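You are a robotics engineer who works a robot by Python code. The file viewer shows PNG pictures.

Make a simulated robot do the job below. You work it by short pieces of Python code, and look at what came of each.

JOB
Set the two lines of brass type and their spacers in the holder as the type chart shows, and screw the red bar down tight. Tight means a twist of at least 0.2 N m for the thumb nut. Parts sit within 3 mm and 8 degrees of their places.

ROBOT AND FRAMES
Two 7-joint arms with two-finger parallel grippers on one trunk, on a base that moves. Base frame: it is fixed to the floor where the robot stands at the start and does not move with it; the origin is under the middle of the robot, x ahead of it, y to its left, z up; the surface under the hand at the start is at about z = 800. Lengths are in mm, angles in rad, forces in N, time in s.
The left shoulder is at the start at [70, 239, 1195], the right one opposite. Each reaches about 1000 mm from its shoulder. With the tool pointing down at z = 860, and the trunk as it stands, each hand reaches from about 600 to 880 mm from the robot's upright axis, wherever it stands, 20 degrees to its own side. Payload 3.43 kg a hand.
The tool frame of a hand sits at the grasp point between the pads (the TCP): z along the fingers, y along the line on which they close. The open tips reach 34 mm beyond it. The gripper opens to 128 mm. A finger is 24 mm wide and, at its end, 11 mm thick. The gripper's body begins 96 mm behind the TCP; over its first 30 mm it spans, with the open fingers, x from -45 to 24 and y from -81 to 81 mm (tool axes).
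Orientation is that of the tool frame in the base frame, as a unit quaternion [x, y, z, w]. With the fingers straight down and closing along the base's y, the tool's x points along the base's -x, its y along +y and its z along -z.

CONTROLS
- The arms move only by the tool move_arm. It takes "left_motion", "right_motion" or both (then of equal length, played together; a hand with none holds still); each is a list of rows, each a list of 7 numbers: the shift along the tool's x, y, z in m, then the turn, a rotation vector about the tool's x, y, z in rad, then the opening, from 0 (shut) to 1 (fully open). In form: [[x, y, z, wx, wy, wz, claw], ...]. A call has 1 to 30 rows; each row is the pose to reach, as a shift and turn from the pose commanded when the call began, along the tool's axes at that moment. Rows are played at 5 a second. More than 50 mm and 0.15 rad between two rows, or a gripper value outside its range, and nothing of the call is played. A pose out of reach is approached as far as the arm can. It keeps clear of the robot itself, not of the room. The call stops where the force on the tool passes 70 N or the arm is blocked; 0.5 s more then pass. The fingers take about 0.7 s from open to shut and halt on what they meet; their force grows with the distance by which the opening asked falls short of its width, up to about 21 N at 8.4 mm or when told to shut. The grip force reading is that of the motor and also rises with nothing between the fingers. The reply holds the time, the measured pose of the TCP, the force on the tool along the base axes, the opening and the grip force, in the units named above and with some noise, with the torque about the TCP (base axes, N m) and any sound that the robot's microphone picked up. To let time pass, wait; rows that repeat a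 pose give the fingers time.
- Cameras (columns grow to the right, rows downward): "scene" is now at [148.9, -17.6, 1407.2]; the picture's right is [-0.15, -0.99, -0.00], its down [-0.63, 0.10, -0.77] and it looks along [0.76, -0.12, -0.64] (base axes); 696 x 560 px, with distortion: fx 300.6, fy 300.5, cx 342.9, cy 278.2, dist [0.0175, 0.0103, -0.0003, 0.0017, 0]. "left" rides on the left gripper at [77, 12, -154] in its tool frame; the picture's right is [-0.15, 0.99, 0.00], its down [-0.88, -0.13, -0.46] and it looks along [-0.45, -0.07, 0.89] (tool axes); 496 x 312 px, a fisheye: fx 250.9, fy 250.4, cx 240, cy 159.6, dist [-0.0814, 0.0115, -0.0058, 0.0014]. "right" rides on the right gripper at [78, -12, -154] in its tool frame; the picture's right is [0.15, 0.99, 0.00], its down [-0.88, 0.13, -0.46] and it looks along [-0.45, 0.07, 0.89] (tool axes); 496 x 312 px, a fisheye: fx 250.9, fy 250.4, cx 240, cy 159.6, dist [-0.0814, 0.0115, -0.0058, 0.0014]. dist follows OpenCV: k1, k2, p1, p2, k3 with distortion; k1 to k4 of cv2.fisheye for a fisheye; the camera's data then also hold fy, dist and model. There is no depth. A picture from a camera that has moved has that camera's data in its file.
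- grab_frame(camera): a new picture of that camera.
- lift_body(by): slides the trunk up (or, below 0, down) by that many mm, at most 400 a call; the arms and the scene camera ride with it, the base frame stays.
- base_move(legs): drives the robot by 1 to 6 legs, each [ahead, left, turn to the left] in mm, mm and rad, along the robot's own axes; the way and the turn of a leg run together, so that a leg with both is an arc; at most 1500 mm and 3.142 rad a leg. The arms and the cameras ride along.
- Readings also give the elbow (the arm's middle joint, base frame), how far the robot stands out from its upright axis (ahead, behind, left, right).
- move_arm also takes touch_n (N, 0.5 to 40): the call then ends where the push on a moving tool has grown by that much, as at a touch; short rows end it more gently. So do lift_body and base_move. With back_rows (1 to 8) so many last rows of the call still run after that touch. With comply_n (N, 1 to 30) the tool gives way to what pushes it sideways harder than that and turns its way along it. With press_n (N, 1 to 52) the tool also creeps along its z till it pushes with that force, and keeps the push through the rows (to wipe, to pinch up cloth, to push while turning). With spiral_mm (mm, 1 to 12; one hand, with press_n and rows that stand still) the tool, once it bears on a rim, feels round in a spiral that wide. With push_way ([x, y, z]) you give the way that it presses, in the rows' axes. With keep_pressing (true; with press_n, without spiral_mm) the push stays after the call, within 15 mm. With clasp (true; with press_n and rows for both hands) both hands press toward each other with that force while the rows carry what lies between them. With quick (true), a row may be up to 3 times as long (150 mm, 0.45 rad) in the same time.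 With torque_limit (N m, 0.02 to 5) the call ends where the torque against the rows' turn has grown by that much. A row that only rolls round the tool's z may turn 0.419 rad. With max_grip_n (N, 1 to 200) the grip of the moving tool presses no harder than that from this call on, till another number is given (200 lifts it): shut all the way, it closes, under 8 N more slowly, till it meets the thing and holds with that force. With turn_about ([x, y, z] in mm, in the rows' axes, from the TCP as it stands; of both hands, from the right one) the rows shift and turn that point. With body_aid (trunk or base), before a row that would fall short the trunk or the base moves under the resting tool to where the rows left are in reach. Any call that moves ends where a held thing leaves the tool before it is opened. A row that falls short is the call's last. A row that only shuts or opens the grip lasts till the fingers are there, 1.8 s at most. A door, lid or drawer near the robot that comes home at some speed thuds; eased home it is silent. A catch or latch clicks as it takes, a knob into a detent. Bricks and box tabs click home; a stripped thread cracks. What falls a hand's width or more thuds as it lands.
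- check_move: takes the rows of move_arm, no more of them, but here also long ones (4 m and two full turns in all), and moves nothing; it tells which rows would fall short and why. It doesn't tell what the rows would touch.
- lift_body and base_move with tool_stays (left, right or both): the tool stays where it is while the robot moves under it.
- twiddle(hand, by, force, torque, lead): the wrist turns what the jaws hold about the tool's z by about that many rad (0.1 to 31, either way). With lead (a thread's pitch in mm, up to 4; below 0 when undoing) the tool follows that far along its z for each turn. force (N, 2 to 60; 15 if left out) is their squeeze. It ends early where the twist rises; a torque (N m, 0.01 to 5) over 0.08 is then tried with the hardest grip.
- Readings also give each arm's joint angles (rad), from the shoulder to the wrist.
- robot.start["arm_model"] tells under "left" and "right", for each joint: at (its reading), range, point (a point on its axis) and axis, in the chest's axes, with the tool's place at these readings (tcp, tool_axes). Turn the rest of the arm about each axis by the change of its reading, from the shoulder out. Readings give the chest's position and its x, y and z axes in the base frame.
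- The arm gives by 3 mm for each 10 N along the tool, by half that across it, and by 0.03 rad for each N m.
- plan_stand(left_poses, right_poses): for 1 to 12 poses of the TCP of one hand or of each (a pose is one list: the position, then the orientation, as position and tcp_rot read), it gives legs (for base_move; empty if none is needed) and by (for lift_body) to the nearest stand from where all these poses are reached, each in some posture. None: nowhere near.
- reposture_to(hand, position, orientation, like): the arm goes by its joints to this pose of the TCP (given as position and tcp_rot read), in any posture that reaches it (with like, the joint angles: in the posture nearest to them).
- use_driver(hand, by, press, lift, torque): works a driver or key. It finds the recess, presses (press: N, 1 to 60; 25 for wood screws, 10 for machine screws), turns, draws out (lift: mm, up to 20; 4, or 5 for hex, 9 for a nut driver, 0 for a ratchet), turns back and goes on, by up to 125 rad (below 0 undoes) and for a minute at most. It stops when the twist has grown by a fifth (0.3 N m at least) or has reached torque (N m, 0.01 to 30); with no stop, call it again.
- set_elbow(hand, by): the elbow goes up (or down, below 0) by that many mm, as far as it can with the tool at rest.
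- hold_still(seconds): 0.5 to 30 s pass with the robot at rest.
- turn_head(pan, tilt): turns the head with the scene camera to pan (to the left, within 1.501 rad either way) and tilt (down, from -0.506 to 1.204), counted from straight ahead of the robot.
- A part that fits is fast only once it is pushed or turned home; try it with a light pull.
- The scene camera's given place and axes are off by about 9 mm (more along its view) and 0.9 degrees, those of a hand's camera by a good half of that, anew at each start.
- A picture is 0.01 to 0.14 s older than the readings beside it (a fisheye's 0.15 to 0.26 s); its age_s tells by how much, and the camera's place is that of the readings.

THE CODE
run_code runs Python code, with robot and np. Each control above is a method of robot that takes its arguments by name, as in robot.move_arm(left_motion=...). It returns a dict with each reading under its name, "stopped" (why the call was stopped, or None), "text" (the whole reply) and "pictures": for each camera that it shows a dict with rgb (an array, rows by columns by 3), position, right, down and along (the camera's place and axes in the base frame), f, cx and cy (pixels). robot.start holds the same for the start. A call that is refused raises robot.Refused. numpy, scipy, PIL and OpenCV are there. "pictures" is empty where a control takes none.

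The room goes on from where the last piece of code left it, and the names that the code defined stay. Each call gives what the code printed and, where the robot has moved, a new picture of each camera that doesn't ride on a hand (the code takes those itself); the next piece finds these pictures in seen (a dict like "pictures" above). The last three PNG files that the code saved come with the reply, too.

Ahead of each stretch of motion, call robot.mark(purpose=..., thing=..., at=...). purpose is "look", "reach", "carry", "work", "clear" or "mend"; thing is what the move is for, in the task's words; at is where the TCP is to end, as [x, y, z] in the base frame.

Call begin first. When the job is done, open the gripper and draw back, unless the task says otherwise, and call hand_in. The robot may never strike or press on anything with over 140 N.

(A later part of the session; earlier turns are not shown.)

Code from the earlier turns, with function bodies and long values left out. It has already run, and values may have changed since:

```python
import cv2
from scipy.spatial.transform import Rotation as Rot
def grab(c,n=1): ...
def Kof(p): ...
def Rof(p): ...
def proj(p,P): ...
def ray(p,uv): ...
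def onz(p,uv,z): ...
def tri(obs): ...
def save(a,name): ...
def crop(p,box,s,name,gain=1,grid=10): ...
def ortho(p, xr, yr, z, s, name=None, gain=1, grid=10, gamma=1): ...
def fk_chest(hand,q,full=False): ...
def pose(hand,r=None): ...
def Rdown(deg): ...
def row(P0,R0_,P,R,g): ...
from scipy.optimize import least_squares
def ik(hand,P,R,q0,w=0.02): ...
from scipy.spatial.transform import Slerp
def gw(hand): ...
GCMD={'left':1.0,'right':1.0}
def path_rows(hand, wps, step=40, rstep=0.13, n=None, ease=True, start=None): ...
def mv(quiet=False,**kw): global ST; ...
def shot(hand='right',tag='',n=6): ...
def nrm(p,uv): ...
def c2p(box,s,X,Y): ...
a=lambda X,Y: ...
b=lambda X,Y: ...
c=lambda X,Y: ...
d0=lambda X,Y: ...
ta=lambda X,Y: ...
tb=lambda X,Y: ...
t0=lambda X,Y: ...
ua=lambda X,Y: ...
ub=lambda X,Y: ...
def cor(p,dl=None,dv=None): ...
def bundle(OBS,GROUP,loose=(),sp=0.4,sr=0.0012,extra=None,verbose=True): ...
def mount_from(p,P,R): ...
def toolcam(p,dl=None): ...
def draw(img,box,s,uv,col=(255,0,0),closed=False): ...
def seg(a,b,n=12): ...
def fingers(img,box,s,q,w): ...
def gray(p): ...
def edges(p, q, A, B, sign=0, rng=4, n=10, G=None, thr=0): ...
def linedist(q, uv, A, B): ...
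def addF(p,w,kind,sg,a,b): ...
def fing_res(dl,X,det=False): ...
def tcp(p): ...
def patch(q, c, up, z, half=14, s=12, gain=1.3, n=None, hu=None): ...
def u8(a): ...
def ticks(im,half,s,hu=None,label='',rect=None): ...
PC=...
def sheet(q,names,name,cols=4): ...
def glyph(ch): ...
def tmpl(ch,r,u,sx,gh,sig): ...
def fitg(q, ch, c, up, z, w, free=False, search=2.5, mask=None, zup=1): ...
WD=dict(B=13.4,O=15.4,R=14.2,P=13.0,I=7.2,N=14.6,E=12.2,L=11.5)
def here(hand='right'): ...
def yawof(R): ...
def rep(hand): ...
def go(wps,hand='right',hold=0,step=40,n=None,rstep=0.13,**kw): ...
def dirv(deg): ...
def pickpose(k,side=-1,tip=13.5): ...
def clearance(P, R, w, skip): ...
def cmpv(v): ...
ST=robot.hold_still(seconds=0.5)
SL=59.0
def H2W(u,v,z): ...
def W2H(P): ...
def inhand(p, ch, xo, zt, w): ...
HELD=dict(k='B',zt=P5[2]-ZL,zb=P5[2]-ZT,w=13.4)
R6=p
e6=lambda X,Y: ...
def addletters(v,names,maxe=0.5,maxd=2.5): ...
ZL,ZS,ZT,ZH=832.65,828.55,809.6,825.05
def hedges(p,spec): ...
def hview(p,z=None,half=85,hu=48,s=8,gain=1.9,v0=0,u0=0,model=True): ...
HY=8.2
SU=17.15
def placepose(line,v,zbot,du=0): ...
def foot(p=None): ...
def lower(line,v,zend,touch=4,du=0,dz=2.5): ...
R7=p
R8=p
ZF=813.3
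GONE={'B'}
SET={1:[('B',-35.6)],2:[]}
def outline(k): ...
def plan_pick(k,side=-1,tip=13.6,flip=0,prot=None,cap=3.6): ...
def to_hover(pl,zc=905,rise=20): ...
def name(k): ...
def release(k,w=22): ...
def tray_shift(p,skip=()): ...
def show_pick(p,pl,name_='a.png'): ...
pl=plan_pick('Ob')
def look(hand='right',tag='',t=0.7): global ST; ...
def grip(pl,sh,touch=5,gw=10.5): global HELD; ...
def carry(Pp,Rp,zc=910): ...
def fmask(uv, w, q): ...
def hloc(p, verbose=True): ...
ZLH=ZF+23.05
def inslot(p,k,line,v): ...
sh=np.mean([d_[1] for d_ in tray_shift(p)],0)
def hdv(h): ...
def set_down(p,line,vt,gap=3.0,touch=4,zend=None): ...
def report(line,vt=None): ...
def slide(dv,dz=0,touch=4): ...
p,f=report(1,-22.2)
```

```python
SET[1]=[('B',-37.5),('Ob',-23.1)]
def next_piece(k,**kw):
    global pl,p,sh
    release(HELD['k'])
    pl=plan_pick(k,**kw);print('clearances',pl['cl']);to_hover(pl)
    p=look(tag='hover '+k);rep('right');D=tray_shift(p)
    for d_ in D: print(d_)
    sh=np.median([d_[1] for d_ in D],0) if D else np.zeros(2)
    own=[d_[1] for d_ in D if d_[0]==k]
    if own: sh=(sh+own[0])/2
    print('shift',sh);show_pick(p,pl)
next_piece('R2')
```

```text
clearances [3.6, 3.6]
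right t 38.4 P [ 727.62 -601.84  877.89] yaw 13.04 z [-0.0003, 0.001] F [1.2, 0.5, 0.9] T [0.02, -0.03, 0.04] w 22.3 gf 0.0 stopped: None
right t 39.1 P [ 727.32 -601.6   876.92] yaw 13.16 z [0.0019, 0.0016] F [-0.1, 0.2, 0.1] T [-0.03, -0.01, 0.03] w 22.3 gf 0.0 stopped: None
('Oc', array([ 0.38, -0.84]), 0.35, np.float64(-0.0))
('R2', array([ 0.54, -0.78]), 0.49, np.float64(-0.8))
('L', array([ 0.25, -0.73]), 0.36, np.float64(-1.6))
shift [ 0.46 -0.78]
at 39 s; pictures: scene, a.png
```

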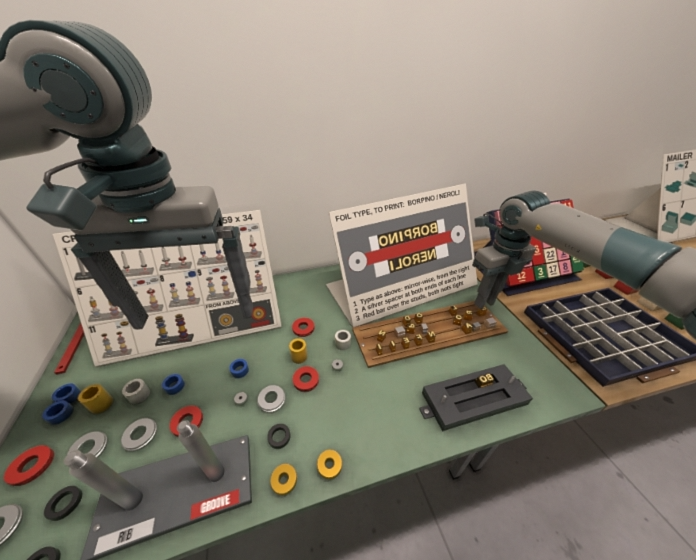

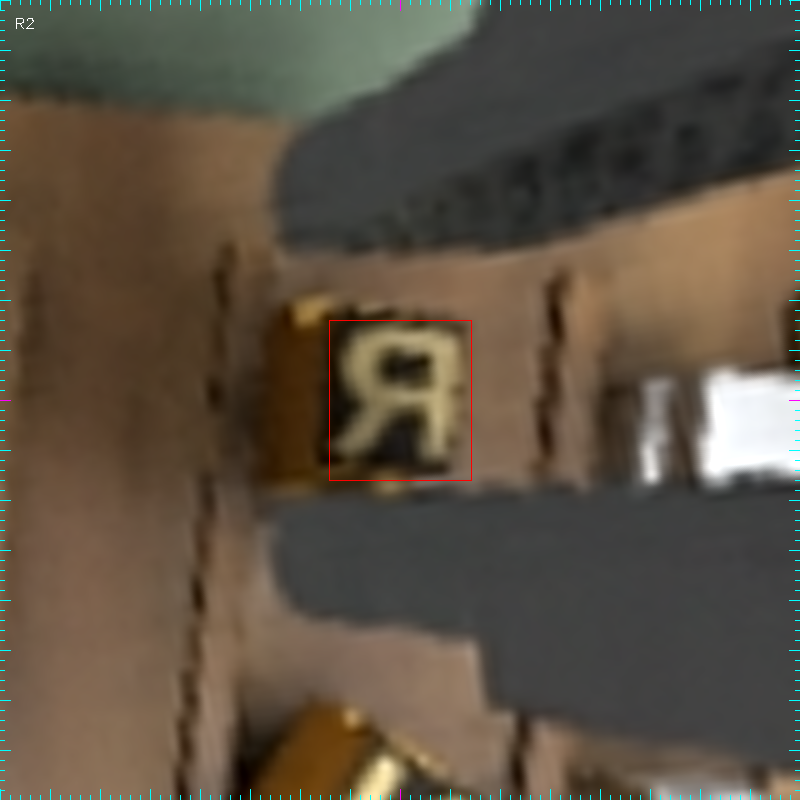

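```python
def vnext(line,k):
    kp,vp=SET[line][-1];return vp+WD[kp[0]]/2+WD[k[0]]/2
def fetch(line,vt,gap=3.5):
    global p
    if not grip(pl,sh): print('GRIP FAILED');return
    carry(*placepose(line,vt+gap,ZH+4))
    p=look(tag=HELD['k']+' over slot');h=hloc(p)
    if HELD['k'][0]!='S':
        l,a_,e=inhand(p,HELD['k'][0],HELD['x'],HELD['zt'],HELD['w']);print('in hand',l,round(a_,1),round(e,2),'planned x',round(HELD['x'],2),'zt',round(HELD['zt'],1))
        if e<.7: HELD['x']=l[0]
    print('foot (true)',foot(p)-[h['du'],hdv(h),0],'w',ST['right_grip_width'])
    save(hview(p,z=ZH+27,s=10,half=68,hu=36),'a.png')
vt=vnext(1,'R');fetch(1,vt)
```

```text
right t 40.6 P [ 729.09 -599.51  856.79] yaw 12.75 z [-0.0001, 0.0007] F [1.1, 0.7, 0.3] T [0.03, 0.01, -0.02] w 22.3 gf 0.0 stopped: None
right t 41.8 P [ 728.19 -599.7   855.98] yaw 12.60 z [-0.0043, -0.0057] F [-3.5, -0.3, 0.1] T [-0.01, 0.14, -0.03] w 15.3 gf 12.6 stopped: None
right t 45.2 P [ 520.96 -468.36  877.3 ] yaw 98.24 z [-0.0015, 0.0023] F [0.2, -0.1, -0.3] T [0.01, -0.01, 0.01] w 15.3 gf 12.8 stopped: None
{'du': 0.03, 'slope': -0.0008, 'half': 41.98, 'L': 100.19, 'L2': 100.24} 32 18
in hand [-5.27 -0.37 23.33] 3.3 0.58 planned x -5.7 zt 23.3
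foot (true) [ 17.34  -2.75 831.15] w 15.3
at 46 s; pictures: scene, a.png
```

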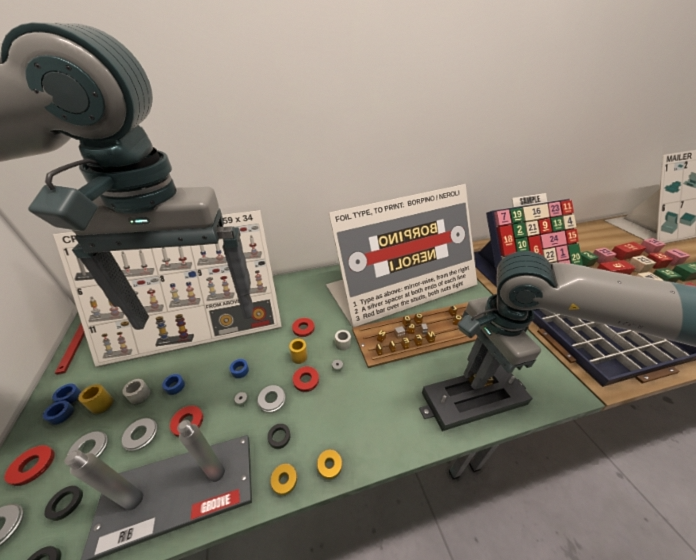

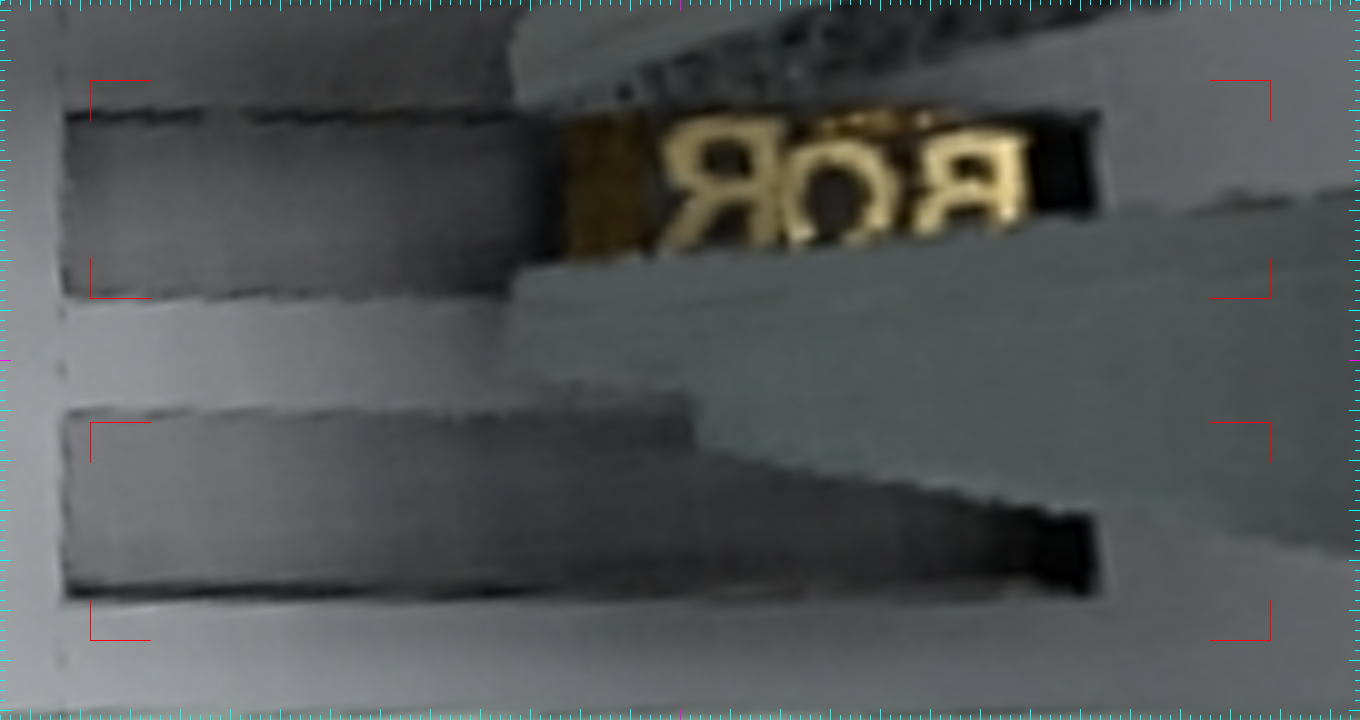

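```python
def fmask(uv,w,q,m=1.5):
    ok=uv[:,1]<205+(uv[:,0]-150)*.1
    for sg in (-1,1):
        for prof in (((-m,34+m),(11+m,34+m),(12+m,0),(-m,0)),((-m,12),(17+m,12),(28,-90),(-m,-90))):
            pts=[(x,sg*(w/2+y),z) for x in (-12-m,12+m) for y,z in prof]
            hull=cv2.convexHull(proj(q,pts).astype(np.float32))
            ok&=np.array([cv2.pointPolygonTest(hull,(float(a),float(b)),False)<0 for a,b in uv])
    return ok
def hdv(h):
    c=[h[k]+r for k,r in (('R',98.95),('s1R',58.8),('s2R',58.8),('L',-99.55),('L2',-99.55)) if k in h]
    if not c: return 0.
    m=np.median(c);c2=[x for x in c if abs(x-m)<.7];return float(np.mean(c2)) if c2 else float(m)
def inslot(p,k,line,v):
    u=SU if line==1 else -SU;tq=toolcam(p);w=p['st']['right_grip_width']
    x,e=fitg(cor(p),k[0],H2W(u,v,0)[:2],HY,ZLH,WD[k[0]],search=2,mask=lambda uv:fmask(uv.astype(float),w,tq,.7))
    return np.r_[W2H(x[:2]),x[2]-HY],round(e,2)
def set_down(p,line,vt,gap=3.0,touch=4,zend=None):
    h=hloc(p,False);dv=hdv(h);f=foot(p);P0,R0_=tcp(p);g=GCMD['right'];u=(SU if line==1 else -SU)
    U=lambda v:u+h['du']+h['slope']*v
    zend=ZF+1.0 if zend is None else zend
    pts=[(vt+gap,ZH+2.5),(vt+gap,ZH),(vt+gap,ZH-3),(vt+gap,ZH-6),(vt+gap*.8,ZF+2.5),(vt+gap*.4,zend+.4),(vt,zend),(vt,zend)]
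    rows=[row(P0,R0_,P0+(U(v)-f[0])*dirv(HY)+(v+dv-f[1])*dirv(HY+90)+[0,0,z-f[2]],R0_,g) for v,z in pts]
    mv(right_motion=rows,touch_n=touch)
    return report(line,vt)
hloc(p)
p,f=set_down(p,1,vt)
```

```text
{'du': 0.05, 'slope': -0.001, 'half': 41.98, 'L': 100.19, 'L2': 100.23} 34 18
right t 47.6 P [ 522.98 -473.72  859.61] yaw 98.07 z [-0.0006, 0.001] F [-0.6, 0.5, 1.8] T [0.04, -0.02, -0.01] w 15.3 gf 12.6 stopped: None
{'du': 1.2, 'slope': 0.0021, 'half': 41.69, 'L2': 99.03} 35 19
foot (true) [ 17.54  -7.9  813.23] aim -8.300000000000002 F [0.5, 1.5, 2.5]
in hand (array([-5.06, -0.39, 23.33]), np.float64(2.367130578254944), 0.539139449596405)
   B [ 17.41 -38.14   1.86] 0.42 was -37.5
   Ob [ 16.83 -23.63   3.24] 0.37 was -23.1
at 48 s; pictures: scene, a.png
```

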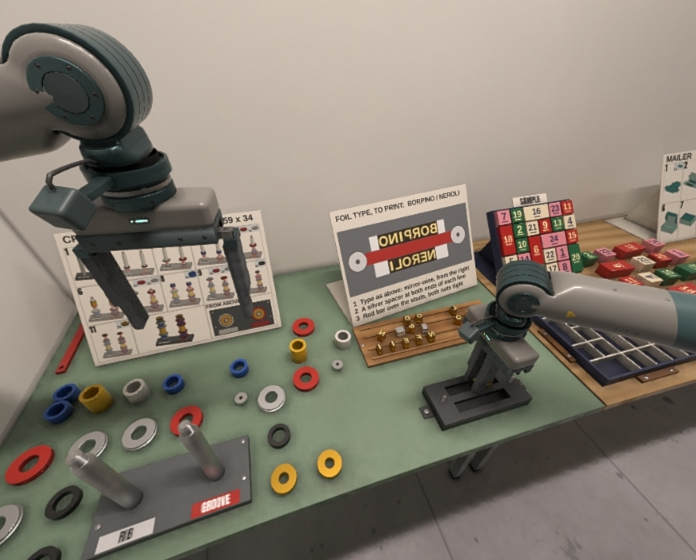

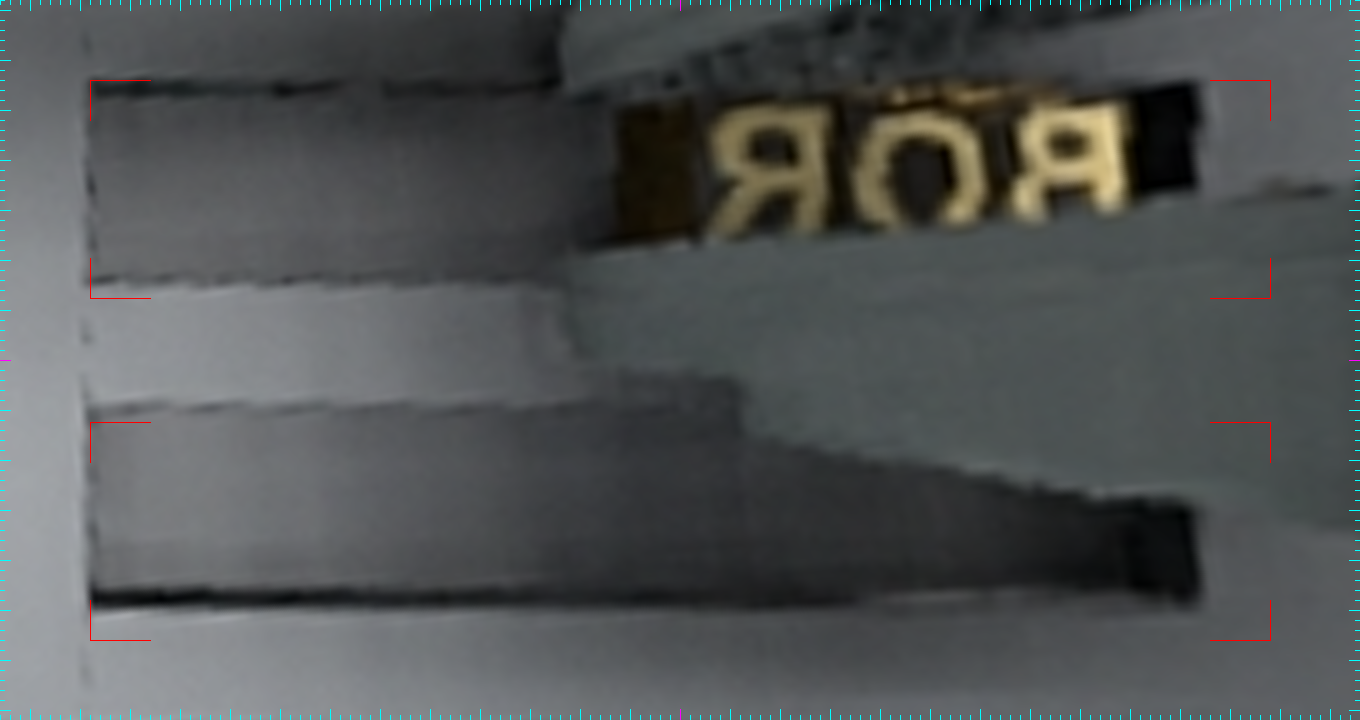

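```python
SET[1]=[('B',-38.1),('Ob',-23.6),('R2',-8.1)]
PC['Sw1'][2:]=[9.5,20.4];PC['Sw2'][2:]=[7.5,20.4]
# test the room for P with the spacer moved
old=list(PC['Sw1'])
for s_ in (7,9,11):
    PC['Sw1'][:2]=(np.array(old[:2])+s_*dirv(98.3)[:2]).tolist()
    print(s_,[(pr,plan_pick('P',prot=pr)['cl']) for pr in (.8,-2,-3.5,-4.5,-5.5)])
PC['Sw1']=old
for fl in (0,180): print('Oc',fl,[(pr,plan_pick('Oc',prot=pr,flip=fl)['cl']) for pr in (2,.8,-1,-2,-3,-4.3)])
release('R2')
pl=plan_pick('Sw1',prot=-1.8);print(pl['cl'],pl['xo'])
to_hover(pl)
p=look(tag='hover Sw1');rep('right');D=tray_shift(p)
for d_ in D: print(d_)
sh=np.median([d_[1] for d_ in D],0);show_pick(p,pl)
```

```text
7 [(0.8, [2.8, -1.3]), (-2, [2.8, -0.4]), (-3.5, [2.8, 0.8]), (-4.5, [2.8, 1.8]), (-5.5, [2.9, 2.5])]
9 [(0.8, [2.8, -1.3]), (-2, [2.8, -0.4]), (-3.5, [2.8, 0.8]), (-4.5, [2.8, 1.8]), (-5.5, [2.9, 2.8])]
11 [(0.8, [2.8, -1.3]), (-2, [2.8, -0.4]), (-3.5, [2.8, 0.8]), (-4.5, [2.8, 1.8]), (-5.5, [2.9, 2.8])]
Oc 0 [(2, [3.6, -1.7]), (0.8, [3.6, -1.0]), (-1, [3.6, 0.2]), (-2, [3.6, 0.7]), (-3, [3.6, 1.3]), (-4.3, [3.6, 2.0])]
Oc 180 [(2, [0.2, 3.6]), (0.8, [0.3, 3.6]), (-1, [0.7, 3.6]), (-2, [1.7, 3.6]), (-3, [2.7, 3.6]), (-4.3, [2.0, 3.6])]
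[3.6, 3.6] -0.0
right t 51.3 P [ 682.51 -362.22  875.1 ] yaw 99.55 z [0.0027, 0.0023] F [0.5, 0.6, -0.9] T [0.0, -0.02, 0.0] w 22.4 gf 0.0 stopped: None
right t 52.0 P [ 682.51 -362.01  874.98] yaw 99.55 z [0.004, 0.0029] F [0.3, -0.6, 0.1] T [0.01, 0.02, 0.05] w 22.4 gf 0.0 stopped: None
('P', array([1.11, 0.82]), 0.31, np.float64(0.7))
('I1', array([0.9 , 1.02]), 0.25, np.float64(-0.1))
('I2', array([0.95, 0.91]), 0.19, np.float64(0.2))
('N1', array([1.09, 0.9 ]), 0.38, np.float64(0.0))
at 52 s; pictures: scene, a.png
```

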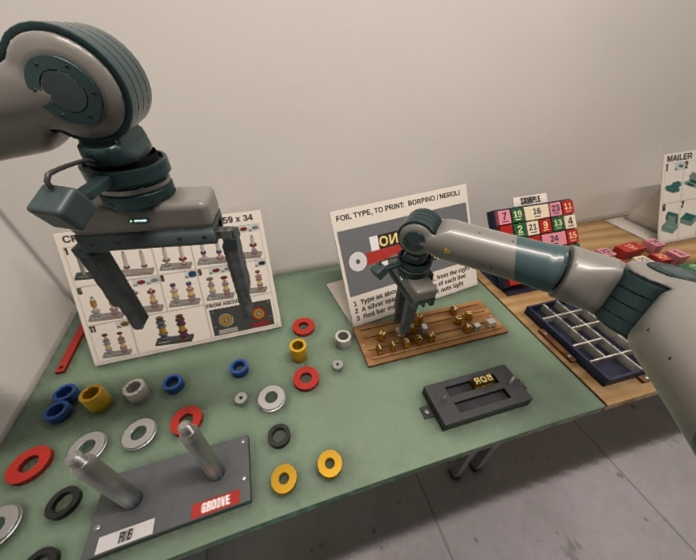

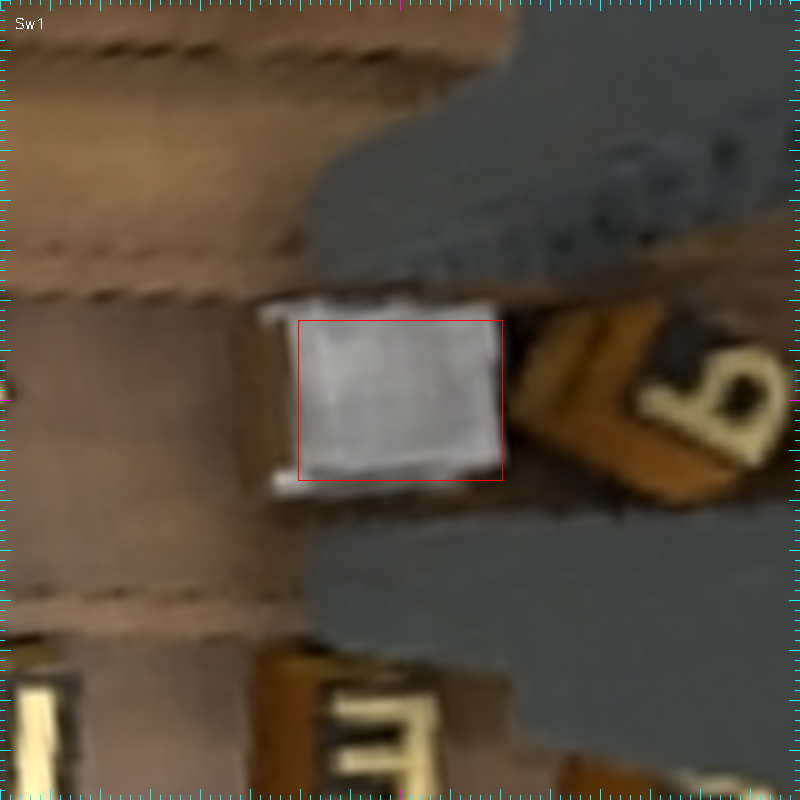

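```python
PC['Sw1'][2]=12;pl=plan_pick('Sw1',prot=-1.8)
ok=grip(pl,sh);GONE.discard('Sw1');print(ok)
if ok:
    P,R=here();robot.mark(purpose='work',thing='silver spacer (wide), slid aside to free the P',at=(P+9*dirv(98.3)).tolist())
    g=GCMD['right'];R2_=Rdown(98.3)
    mv(right_motion=[row(P,R,P+2*dirv(98.3)+[0,0,1.2],R,g),row(P,R,P+7*dirv(98.3)+[0,0,1.2],R2_,g),row(P,R,P+9.5*dirv(98.3)+[0,0,.3],R2_,g)],touch_n=5)
    PC['Sw1'][:3]=[*(np.array(PC['Sw1'][:2])+9*dirv(98.3)[:2]),8.3]
    release('Sw1')
    pl=plan_pick('P',prot=-5.2);print(pl['cl'],pl['open'],pl['shift'],pl['xo'])
    P,R=here();Pp=pl['P']+pl['R'][:,1]*pl['shift']+[0,0,18]
    robot.mark(purpose='reach',thing='brass type P',at=pl['P'].tolist())
    go([(P+[0,0,17],R,22/128),((P+Pp)/2*[1,1,0]+[0,0,880],Rdown(41),22/128),(Pp,pl['R'],22/128)],step=20)
    p=look(tag='hover P');rep('right');D=tray_shift(p)
    for d_ in D: print(d_)
    sh=np.median([d_[1] for d_ in D],0);show_pick(p,pl)
```

```text
right t 53.4 P [ 684.42 -362.54  857.1 ] yaw 102.24 z [0.0024, -0.0059] F [-0.7, -0.3, -0.1] T [-0.02, -0.02, 0.0] w 22.4 gf 0.1 stopped: None
right t 54.6 P [ 683.98 -362.38  856.67] yaw 102.17 z [-0.0006, -0.0039] F [0.8, -0.3, -0.2] T [-0.04, -0.03, 0.03] w 15.6 gf 10.9 stopped: None
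True
right t 55.6 P [ 684.58 -355.38  857.64] yaw 98.38 z [-0.0013, 0.0018] F [0.3, -0.7, 0.3] T [0.01, -0.01, 0.01] w 15.6 gf 10.4 stopped: None
[2.9, 2.5] 21.49999999999998 0.14999999999999947 -0.2999999999999998
right t 60.1 P [ 688.67 -394.84  874.52] yaw -15.88 z [0.0003, 0.0039] F [-0.7, -0.1, 0.6] T [0.01, -0.01, -0.05] w 22.6 gf 0.1 stopped: None
right t 60.8 P [ 688.63 -394.9   874.43] yaw -15.81 z [0.0001, 0.0036] F [-0.6, 0.6, -1.0] T [-0.01, 0.0, 0.02] w 22.6 gf 0.1 stopped: None
('Oa', array([1.08, 0.61]), 0.38, np.float64(2.6))
('I1', array([0.91, 0.75]), 0.31, np.float64(-0.7))
('N1', array([1.01, 0.68]), 0.43, np.float64(0.4))
at 61 s; pictures: scene, a.png
```

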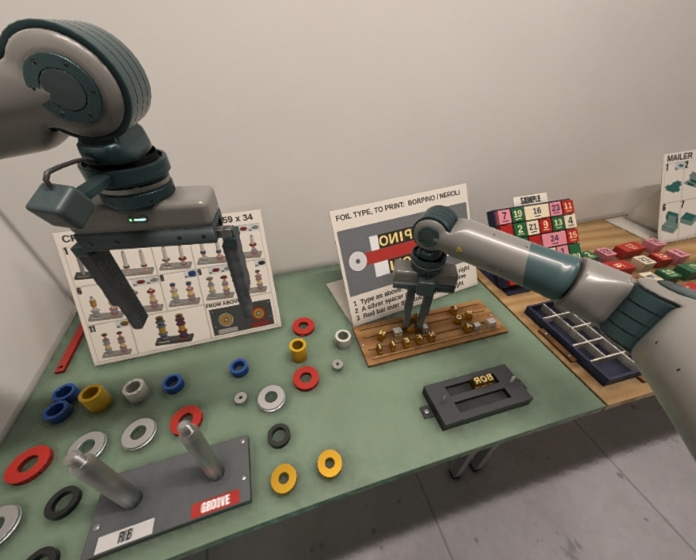

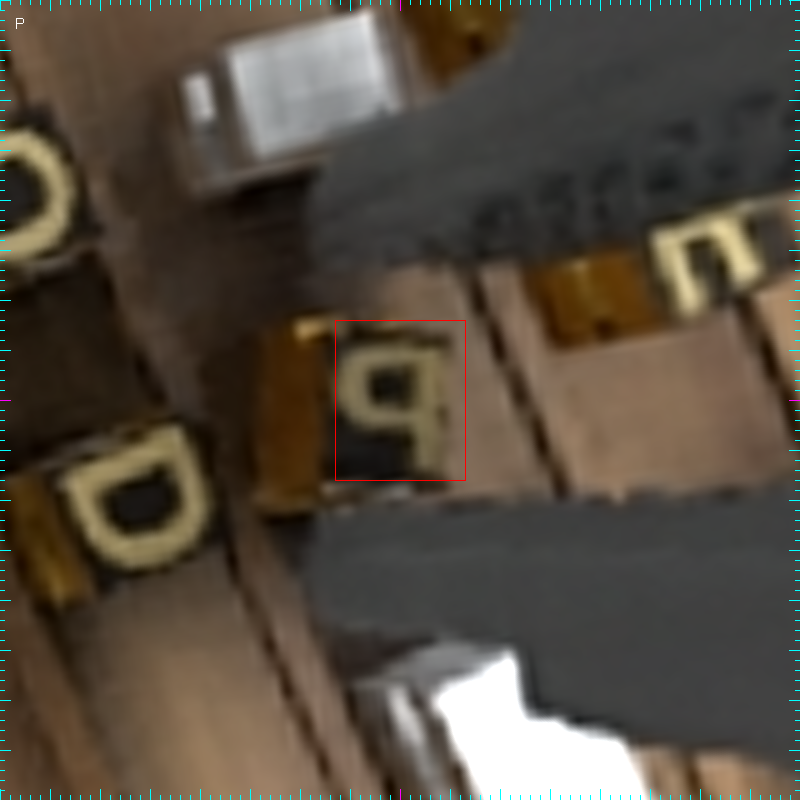

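```python
pl['shift']=0.39
vt=vnext(1,'P')+6.2;fetch(1,vt,gap=2)
```

```text
right t 62.0 P [ 688.65 -392.15  857.29] yaw -16.31 z [-0.0043, -0.0045] F [-0.1, -0.6, 0.1] T [-0.01, 0.01, -0.03] w 22.6 gf 0.1 stopped: None
right t 63.0 P [ 688.1  -393.33  858.31] yaw -16.27 z [0.0046, -0.004] F [0.0, 0.5, 0.8] T [0.03, 0.0, -0.01] w 15.1 gf 12.5 stopped: None
right t 67.2 P [ 519.55 -457.42  875.94] yaw 98.16 z [-0.0021, 0.0015] F [0.8, -1.3, -0.5] T [0.02, 0.05, -0.01] w 15.1 gf 12.2 stopped: None
{'du': -0.72, 'slope': -0.0003, 'half': 41.63, 'L': 99.83, 'L2': 99.81} 32 17
in hand [ 0.92 -0.27 25.66] 1.7 0.41 planned x -0.3 zt 25.7
foot (true) [ 18.16  14.23 827.34] w 15.1
at 68 s; pictures: scene, a.png
```

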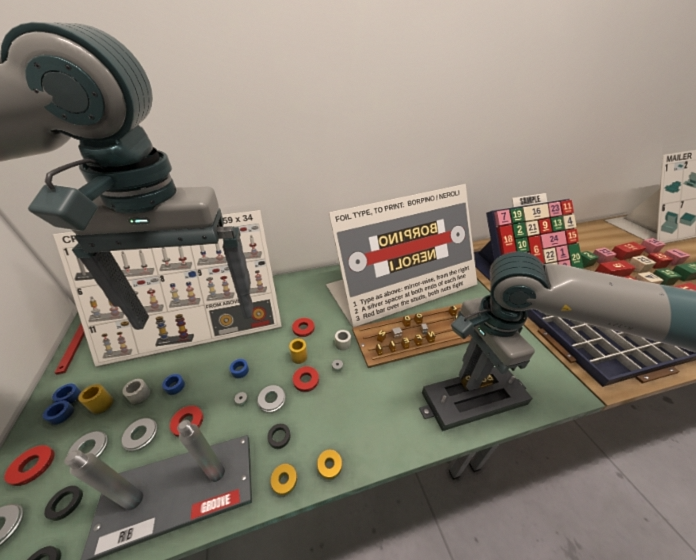

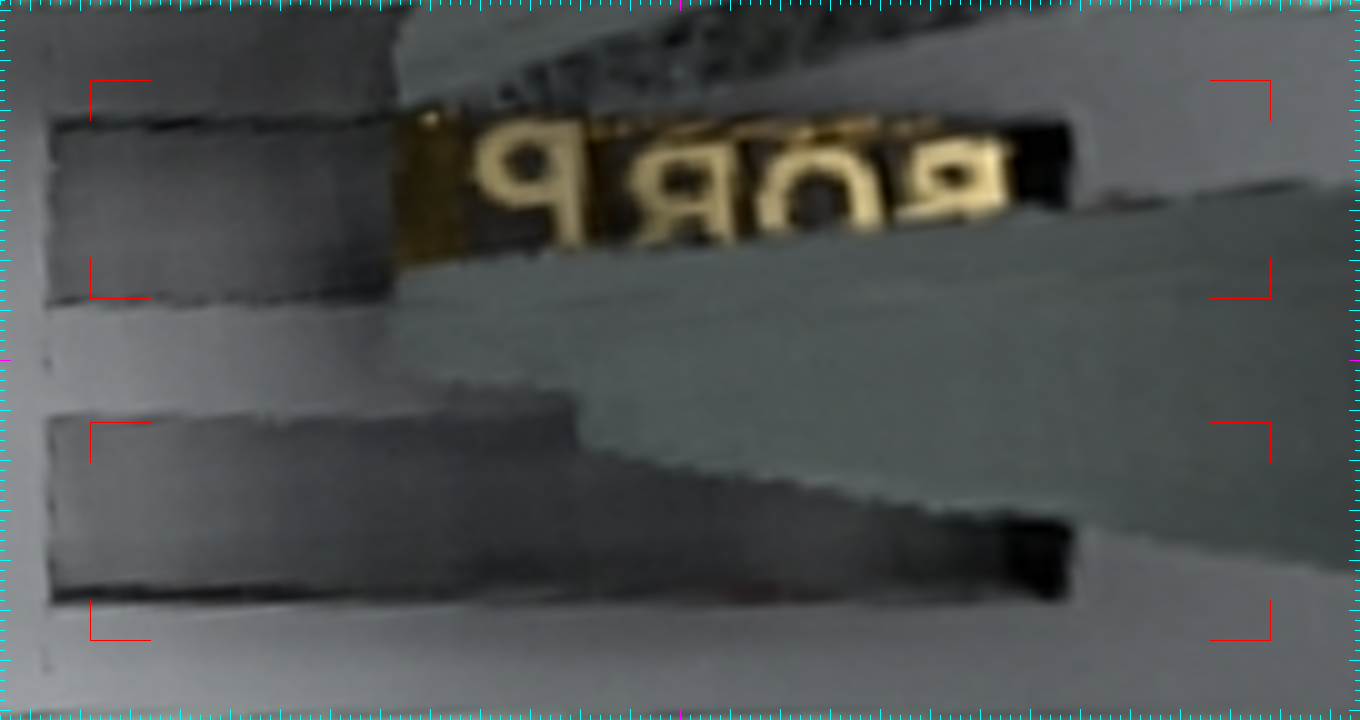

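```python
p,f=set_down(p,1,13.6,gap=0.4,zend=ZF+.6)
```

```text
right t 70.0 P [ 519.59 -458.39  864.61] yaw 98.16 z [-0.0032, 0.0003] F [-0.9, -0.1, -1.1] T [0.02, -0.01, -0.01] w 15.1 gf 11.9 stopped: None
{'du': -0.39, 'slope': -0.0, 'half': 41.82, 'L': 99.6, 'L2': 99.56} 32 16
foot (true) [ 17.7   13.67 815.88] aim 13.6 F [0.2, -0.2, -0.6]
in hand (array([ 0.87, -0.29, 25.66]), np.float64(2.5840771515117638), 0.4253287613391876)
   B [ 17.61 -38.83   1.83] 0.38 was -38.1
   Ob [ 17.15 -24.03   4.33] 0.29 was -23.6
   R2 [17.46 -8.37  4.26] 0.33 was -8.1
at 71 s; pictures: scene, a.png
```

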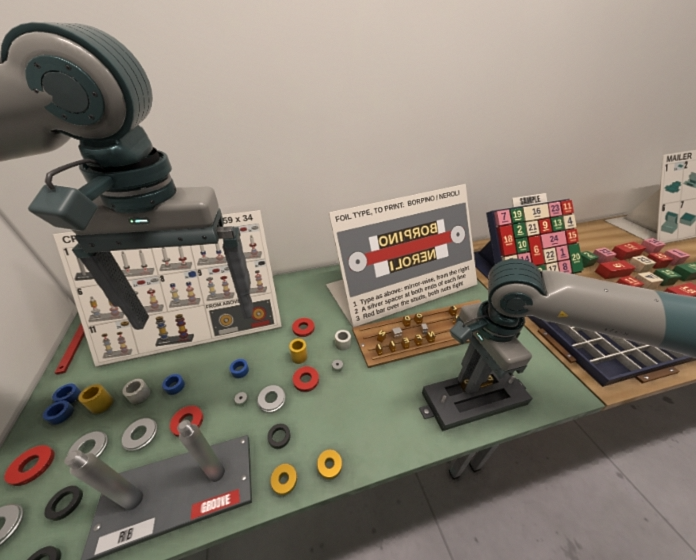

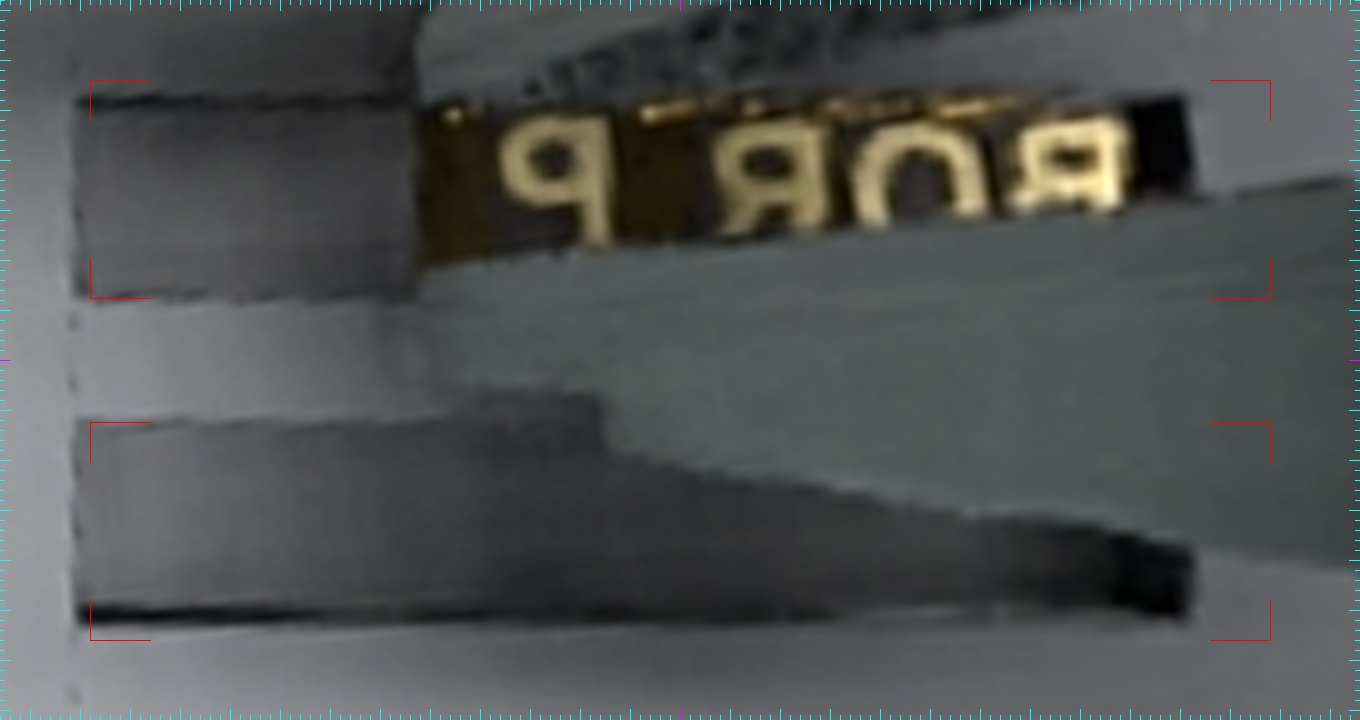

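```python
def seat(d=2.5):
    g=GCMD['right'];mv(right_motion=[[0,0,d/2000,0,0,0,g],[0,0,d/1000,0,0,0,g]],touch_n=2.5)
seat(2.2)
SET[1]=[('B',-37.9),('Ob',-23.5),('R2',-8.1),('P',13.7)]
next_piece('I1',prot=0.3)
```

```text
right t 71.4 P [ 519.04 -457.26  862.43] yaw 98.13 z [-0.0059, 0.0006] F [-1.1, -0.3, -0.2] T [-0.03, 0.05, 0.0] w 15.1 gf 12.6 stopped: None
clearances [3.6, 3.6]
right t 74.3 P [ 635.59 -290.64  876.15] yaw 98.17 z [-0.0, 0.0006] F [-0.5, -0.2, -0.2] T [-0.01, 0.0, 0.01] w 22.1 gf 0.1 stopped: None
right t 75.0 P [ 635.7  -290.37  876.3 ] yaw 98.18 z [0.0012, 0.0017] F [0.1, 0.0, 0.1] T [0.03, -0.01, 0.0] w 22.1 gf 0.0 stopped: None
('I1', array([0.94, 1.6 ]), 0.31, np.float64(-0.0))
('I2', array([1.12, 1.47]), 0.25, np.float64(-1.6))
('E', array([0.98, 1.38]), 0.4, np.float64(0.7))
shift [0.96 1.54]
at 75 s; pictures: scene, a.png
```

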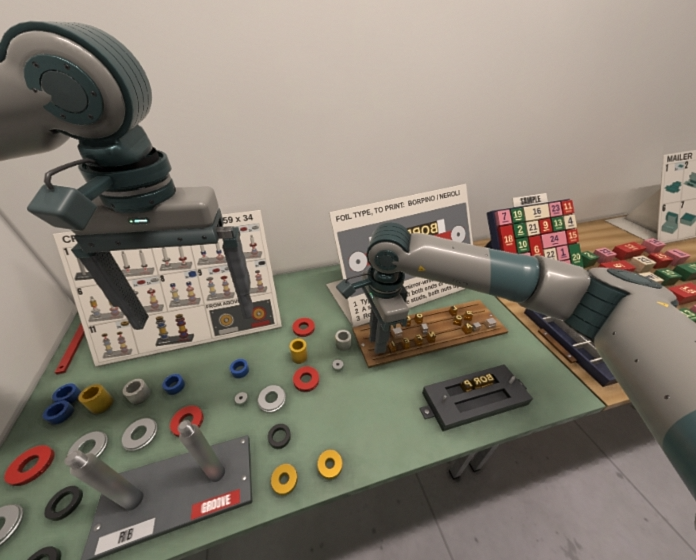

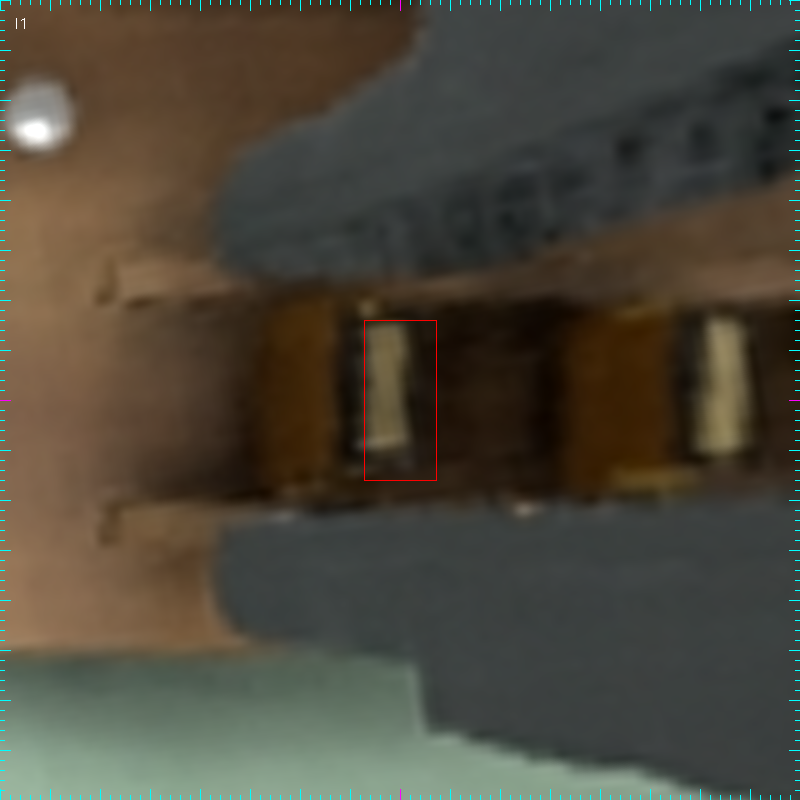

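```python
WD['I']=8.0;PC['I1'][3]=PC['I2'][3]=8.0
vt=16.1;fetch(1,vt,gap=11.5)
```

```text
right t 76.4 P [ 638.1  -292.35  856.39] yaw 98.11 z [0.0019, -0.0006] F [1.0, -0.6, -0.5] T [0.04, 0.0, 0.01] w 22.1 gf 0.1 stopped: None
right t 77.3 P [ 638.04 -292.28  856.26] yaw 98.10 z [0.0003, -0.0008] F [1.1, -0.6, 0.4] T [-0.02, -0.01, 0.02] w 15.3 gf 10.8 stopped: None
right t 79.8 P [ 516.48 -435.25  875.78] yaw 98.18 z [-0.0015, -0.0001] F [0.2, 0.8, 0.7] T [0.01, 0.02, -0.02] w 15.3 gf 10.5 stopped: None
{'du': 0.38, 'slope': -0.0026, 'half': 41.92, 'L': 100.35, 'L2': 100.12} 27 11
in hand [-7.22 -0.97 23.61] -4.1 0.49 planned x -8.7 zt 23.6
foot (true) [ 17.44  28.05 829.3 ] w 15.3
at 80 s; pictures: scene, a.png
```

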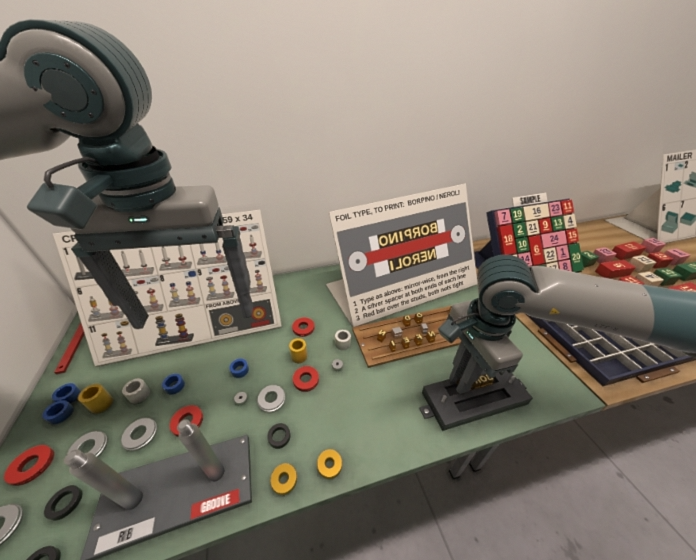

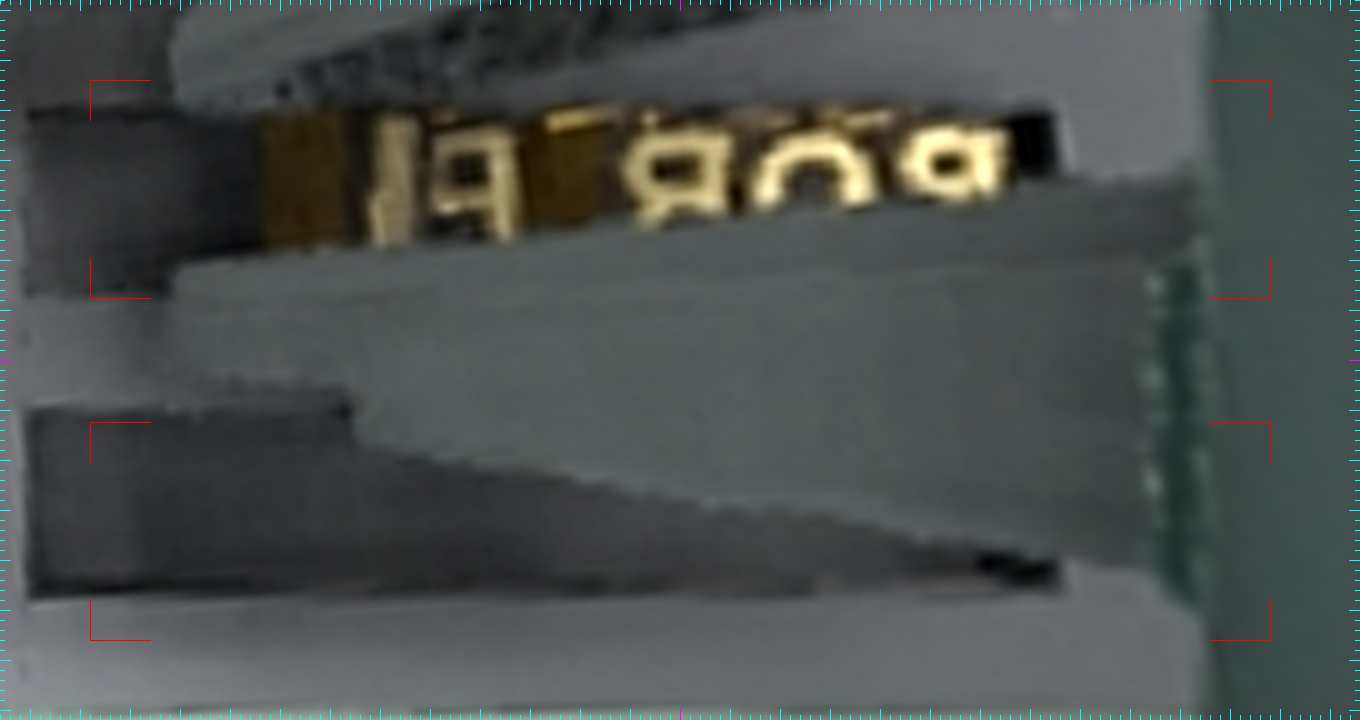

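```python
def set_down(p,line,vt,gap=3.0,touch=4,zend=None):
    h=hloc(p,False);dv=hdv(h);f=foot(p);P0,R0_=tcp(p);g=GCMD['right'];u=(SU if line==1 else -SU)
    U=lambda v:u+h['du']+h['slope']*v
    zend=ZF+.8 if zend is None else zend
    pts=[(vt+gap,ZH+2.5),(vt+gap,ZH),(vt+gap,ZH-3),(vt+gap,ZH-6),(vt+gap-min(.6,gap*.2),ZF+2.5)]
    n=max(2,int(np.ceil(gap/2.5)))
    pts+=[(vt+gap*(1-(i+1)/n),zend+(.4 if i<n-1 else 0)) for i in range(n)]+[(vt,zend)]
    rows=[row(P0,R0_,P0+(U(v)-f[0])*dirv(HY)+(v+dv-f[1])*dirv(HY+90)+[0,0,z-f[2]],R0_,g) for v,z in pts]
    mv(right_motion=rows,touch_n=touch)
    return report(line,vt)
SET[1][-1]=('P',5.7)
p,f=set_down(p,1,16.4,gap=11.3)
```

```text
right t 83.0 P [ 518.27 -446.11  859.42] yaw 98.08 z [-0.0, 0.0023] F [0.1, -0.2, -0.4] T [0.0, 0.0, 0.01] w 15.3 gf 11.0 stopped: None
{'du': 0.68, 'slope': 0.0006, 'half': 41.48, 'L': 101.11, 'L2': 101.1} 28 13
foot (true) [ 17.2   16.25 812.65] aim 16.4 F [-0.9, -0.4, 0.3]
in hand (array([-7.19, -0.99, 23.61]), np.float64(-4.0024837166648695), 0.4662371873855591)
   Ob [ 16.72 -23.11   4.74] 0.35 was -23.5
   R2 [17.12 -7.33  2.78] 0.35 was -8.1
   P [17.27  5.48 -2.63] 0.4 was 5.7
at 84 s; pictures: scene, a.png
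```

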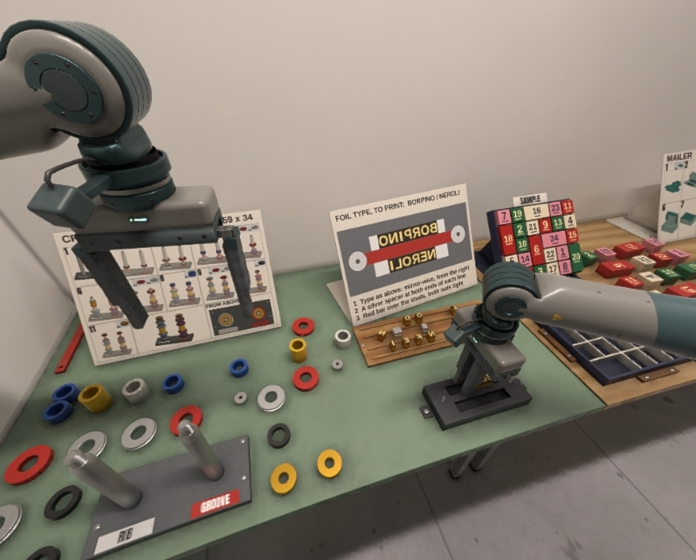

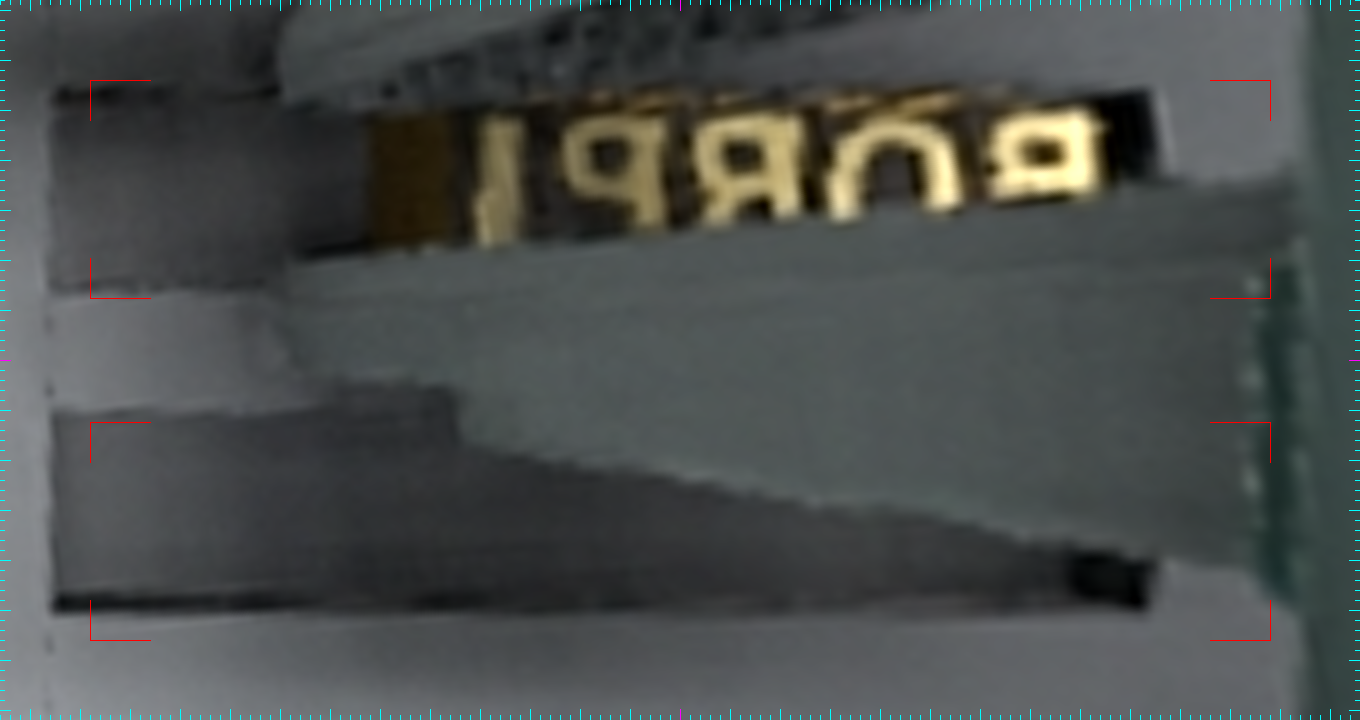

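```python
SET[1]=[('B',-37.7),('Ob',-23.2),('R2',-7.7),('P',5.5),('I1',16.3)]
PROT=1.2
next_piece('N1')
```

```text
clearances [3.6, 3.6]
right t 88.4 P [ 679.11 -312.35  876.09] yaw 46.79 z [0.0057, -0.0006] F [0.1, 0.3, 0.5] T [0.01, -0.02, -0.03] w 22.4 gf 0.1 stopped: None
right t 89.1 P [ 679.25 -312.44  876.17] yaw 46.79 z [0.006, -0.0005] F [0.2, 0.1, 0.4] T [-0.01, 0.03, -0.01] w 22.4 gf 0.1 stopped: None
shift [0. 0.]
at 89 s; pictures: scene, a.png
```

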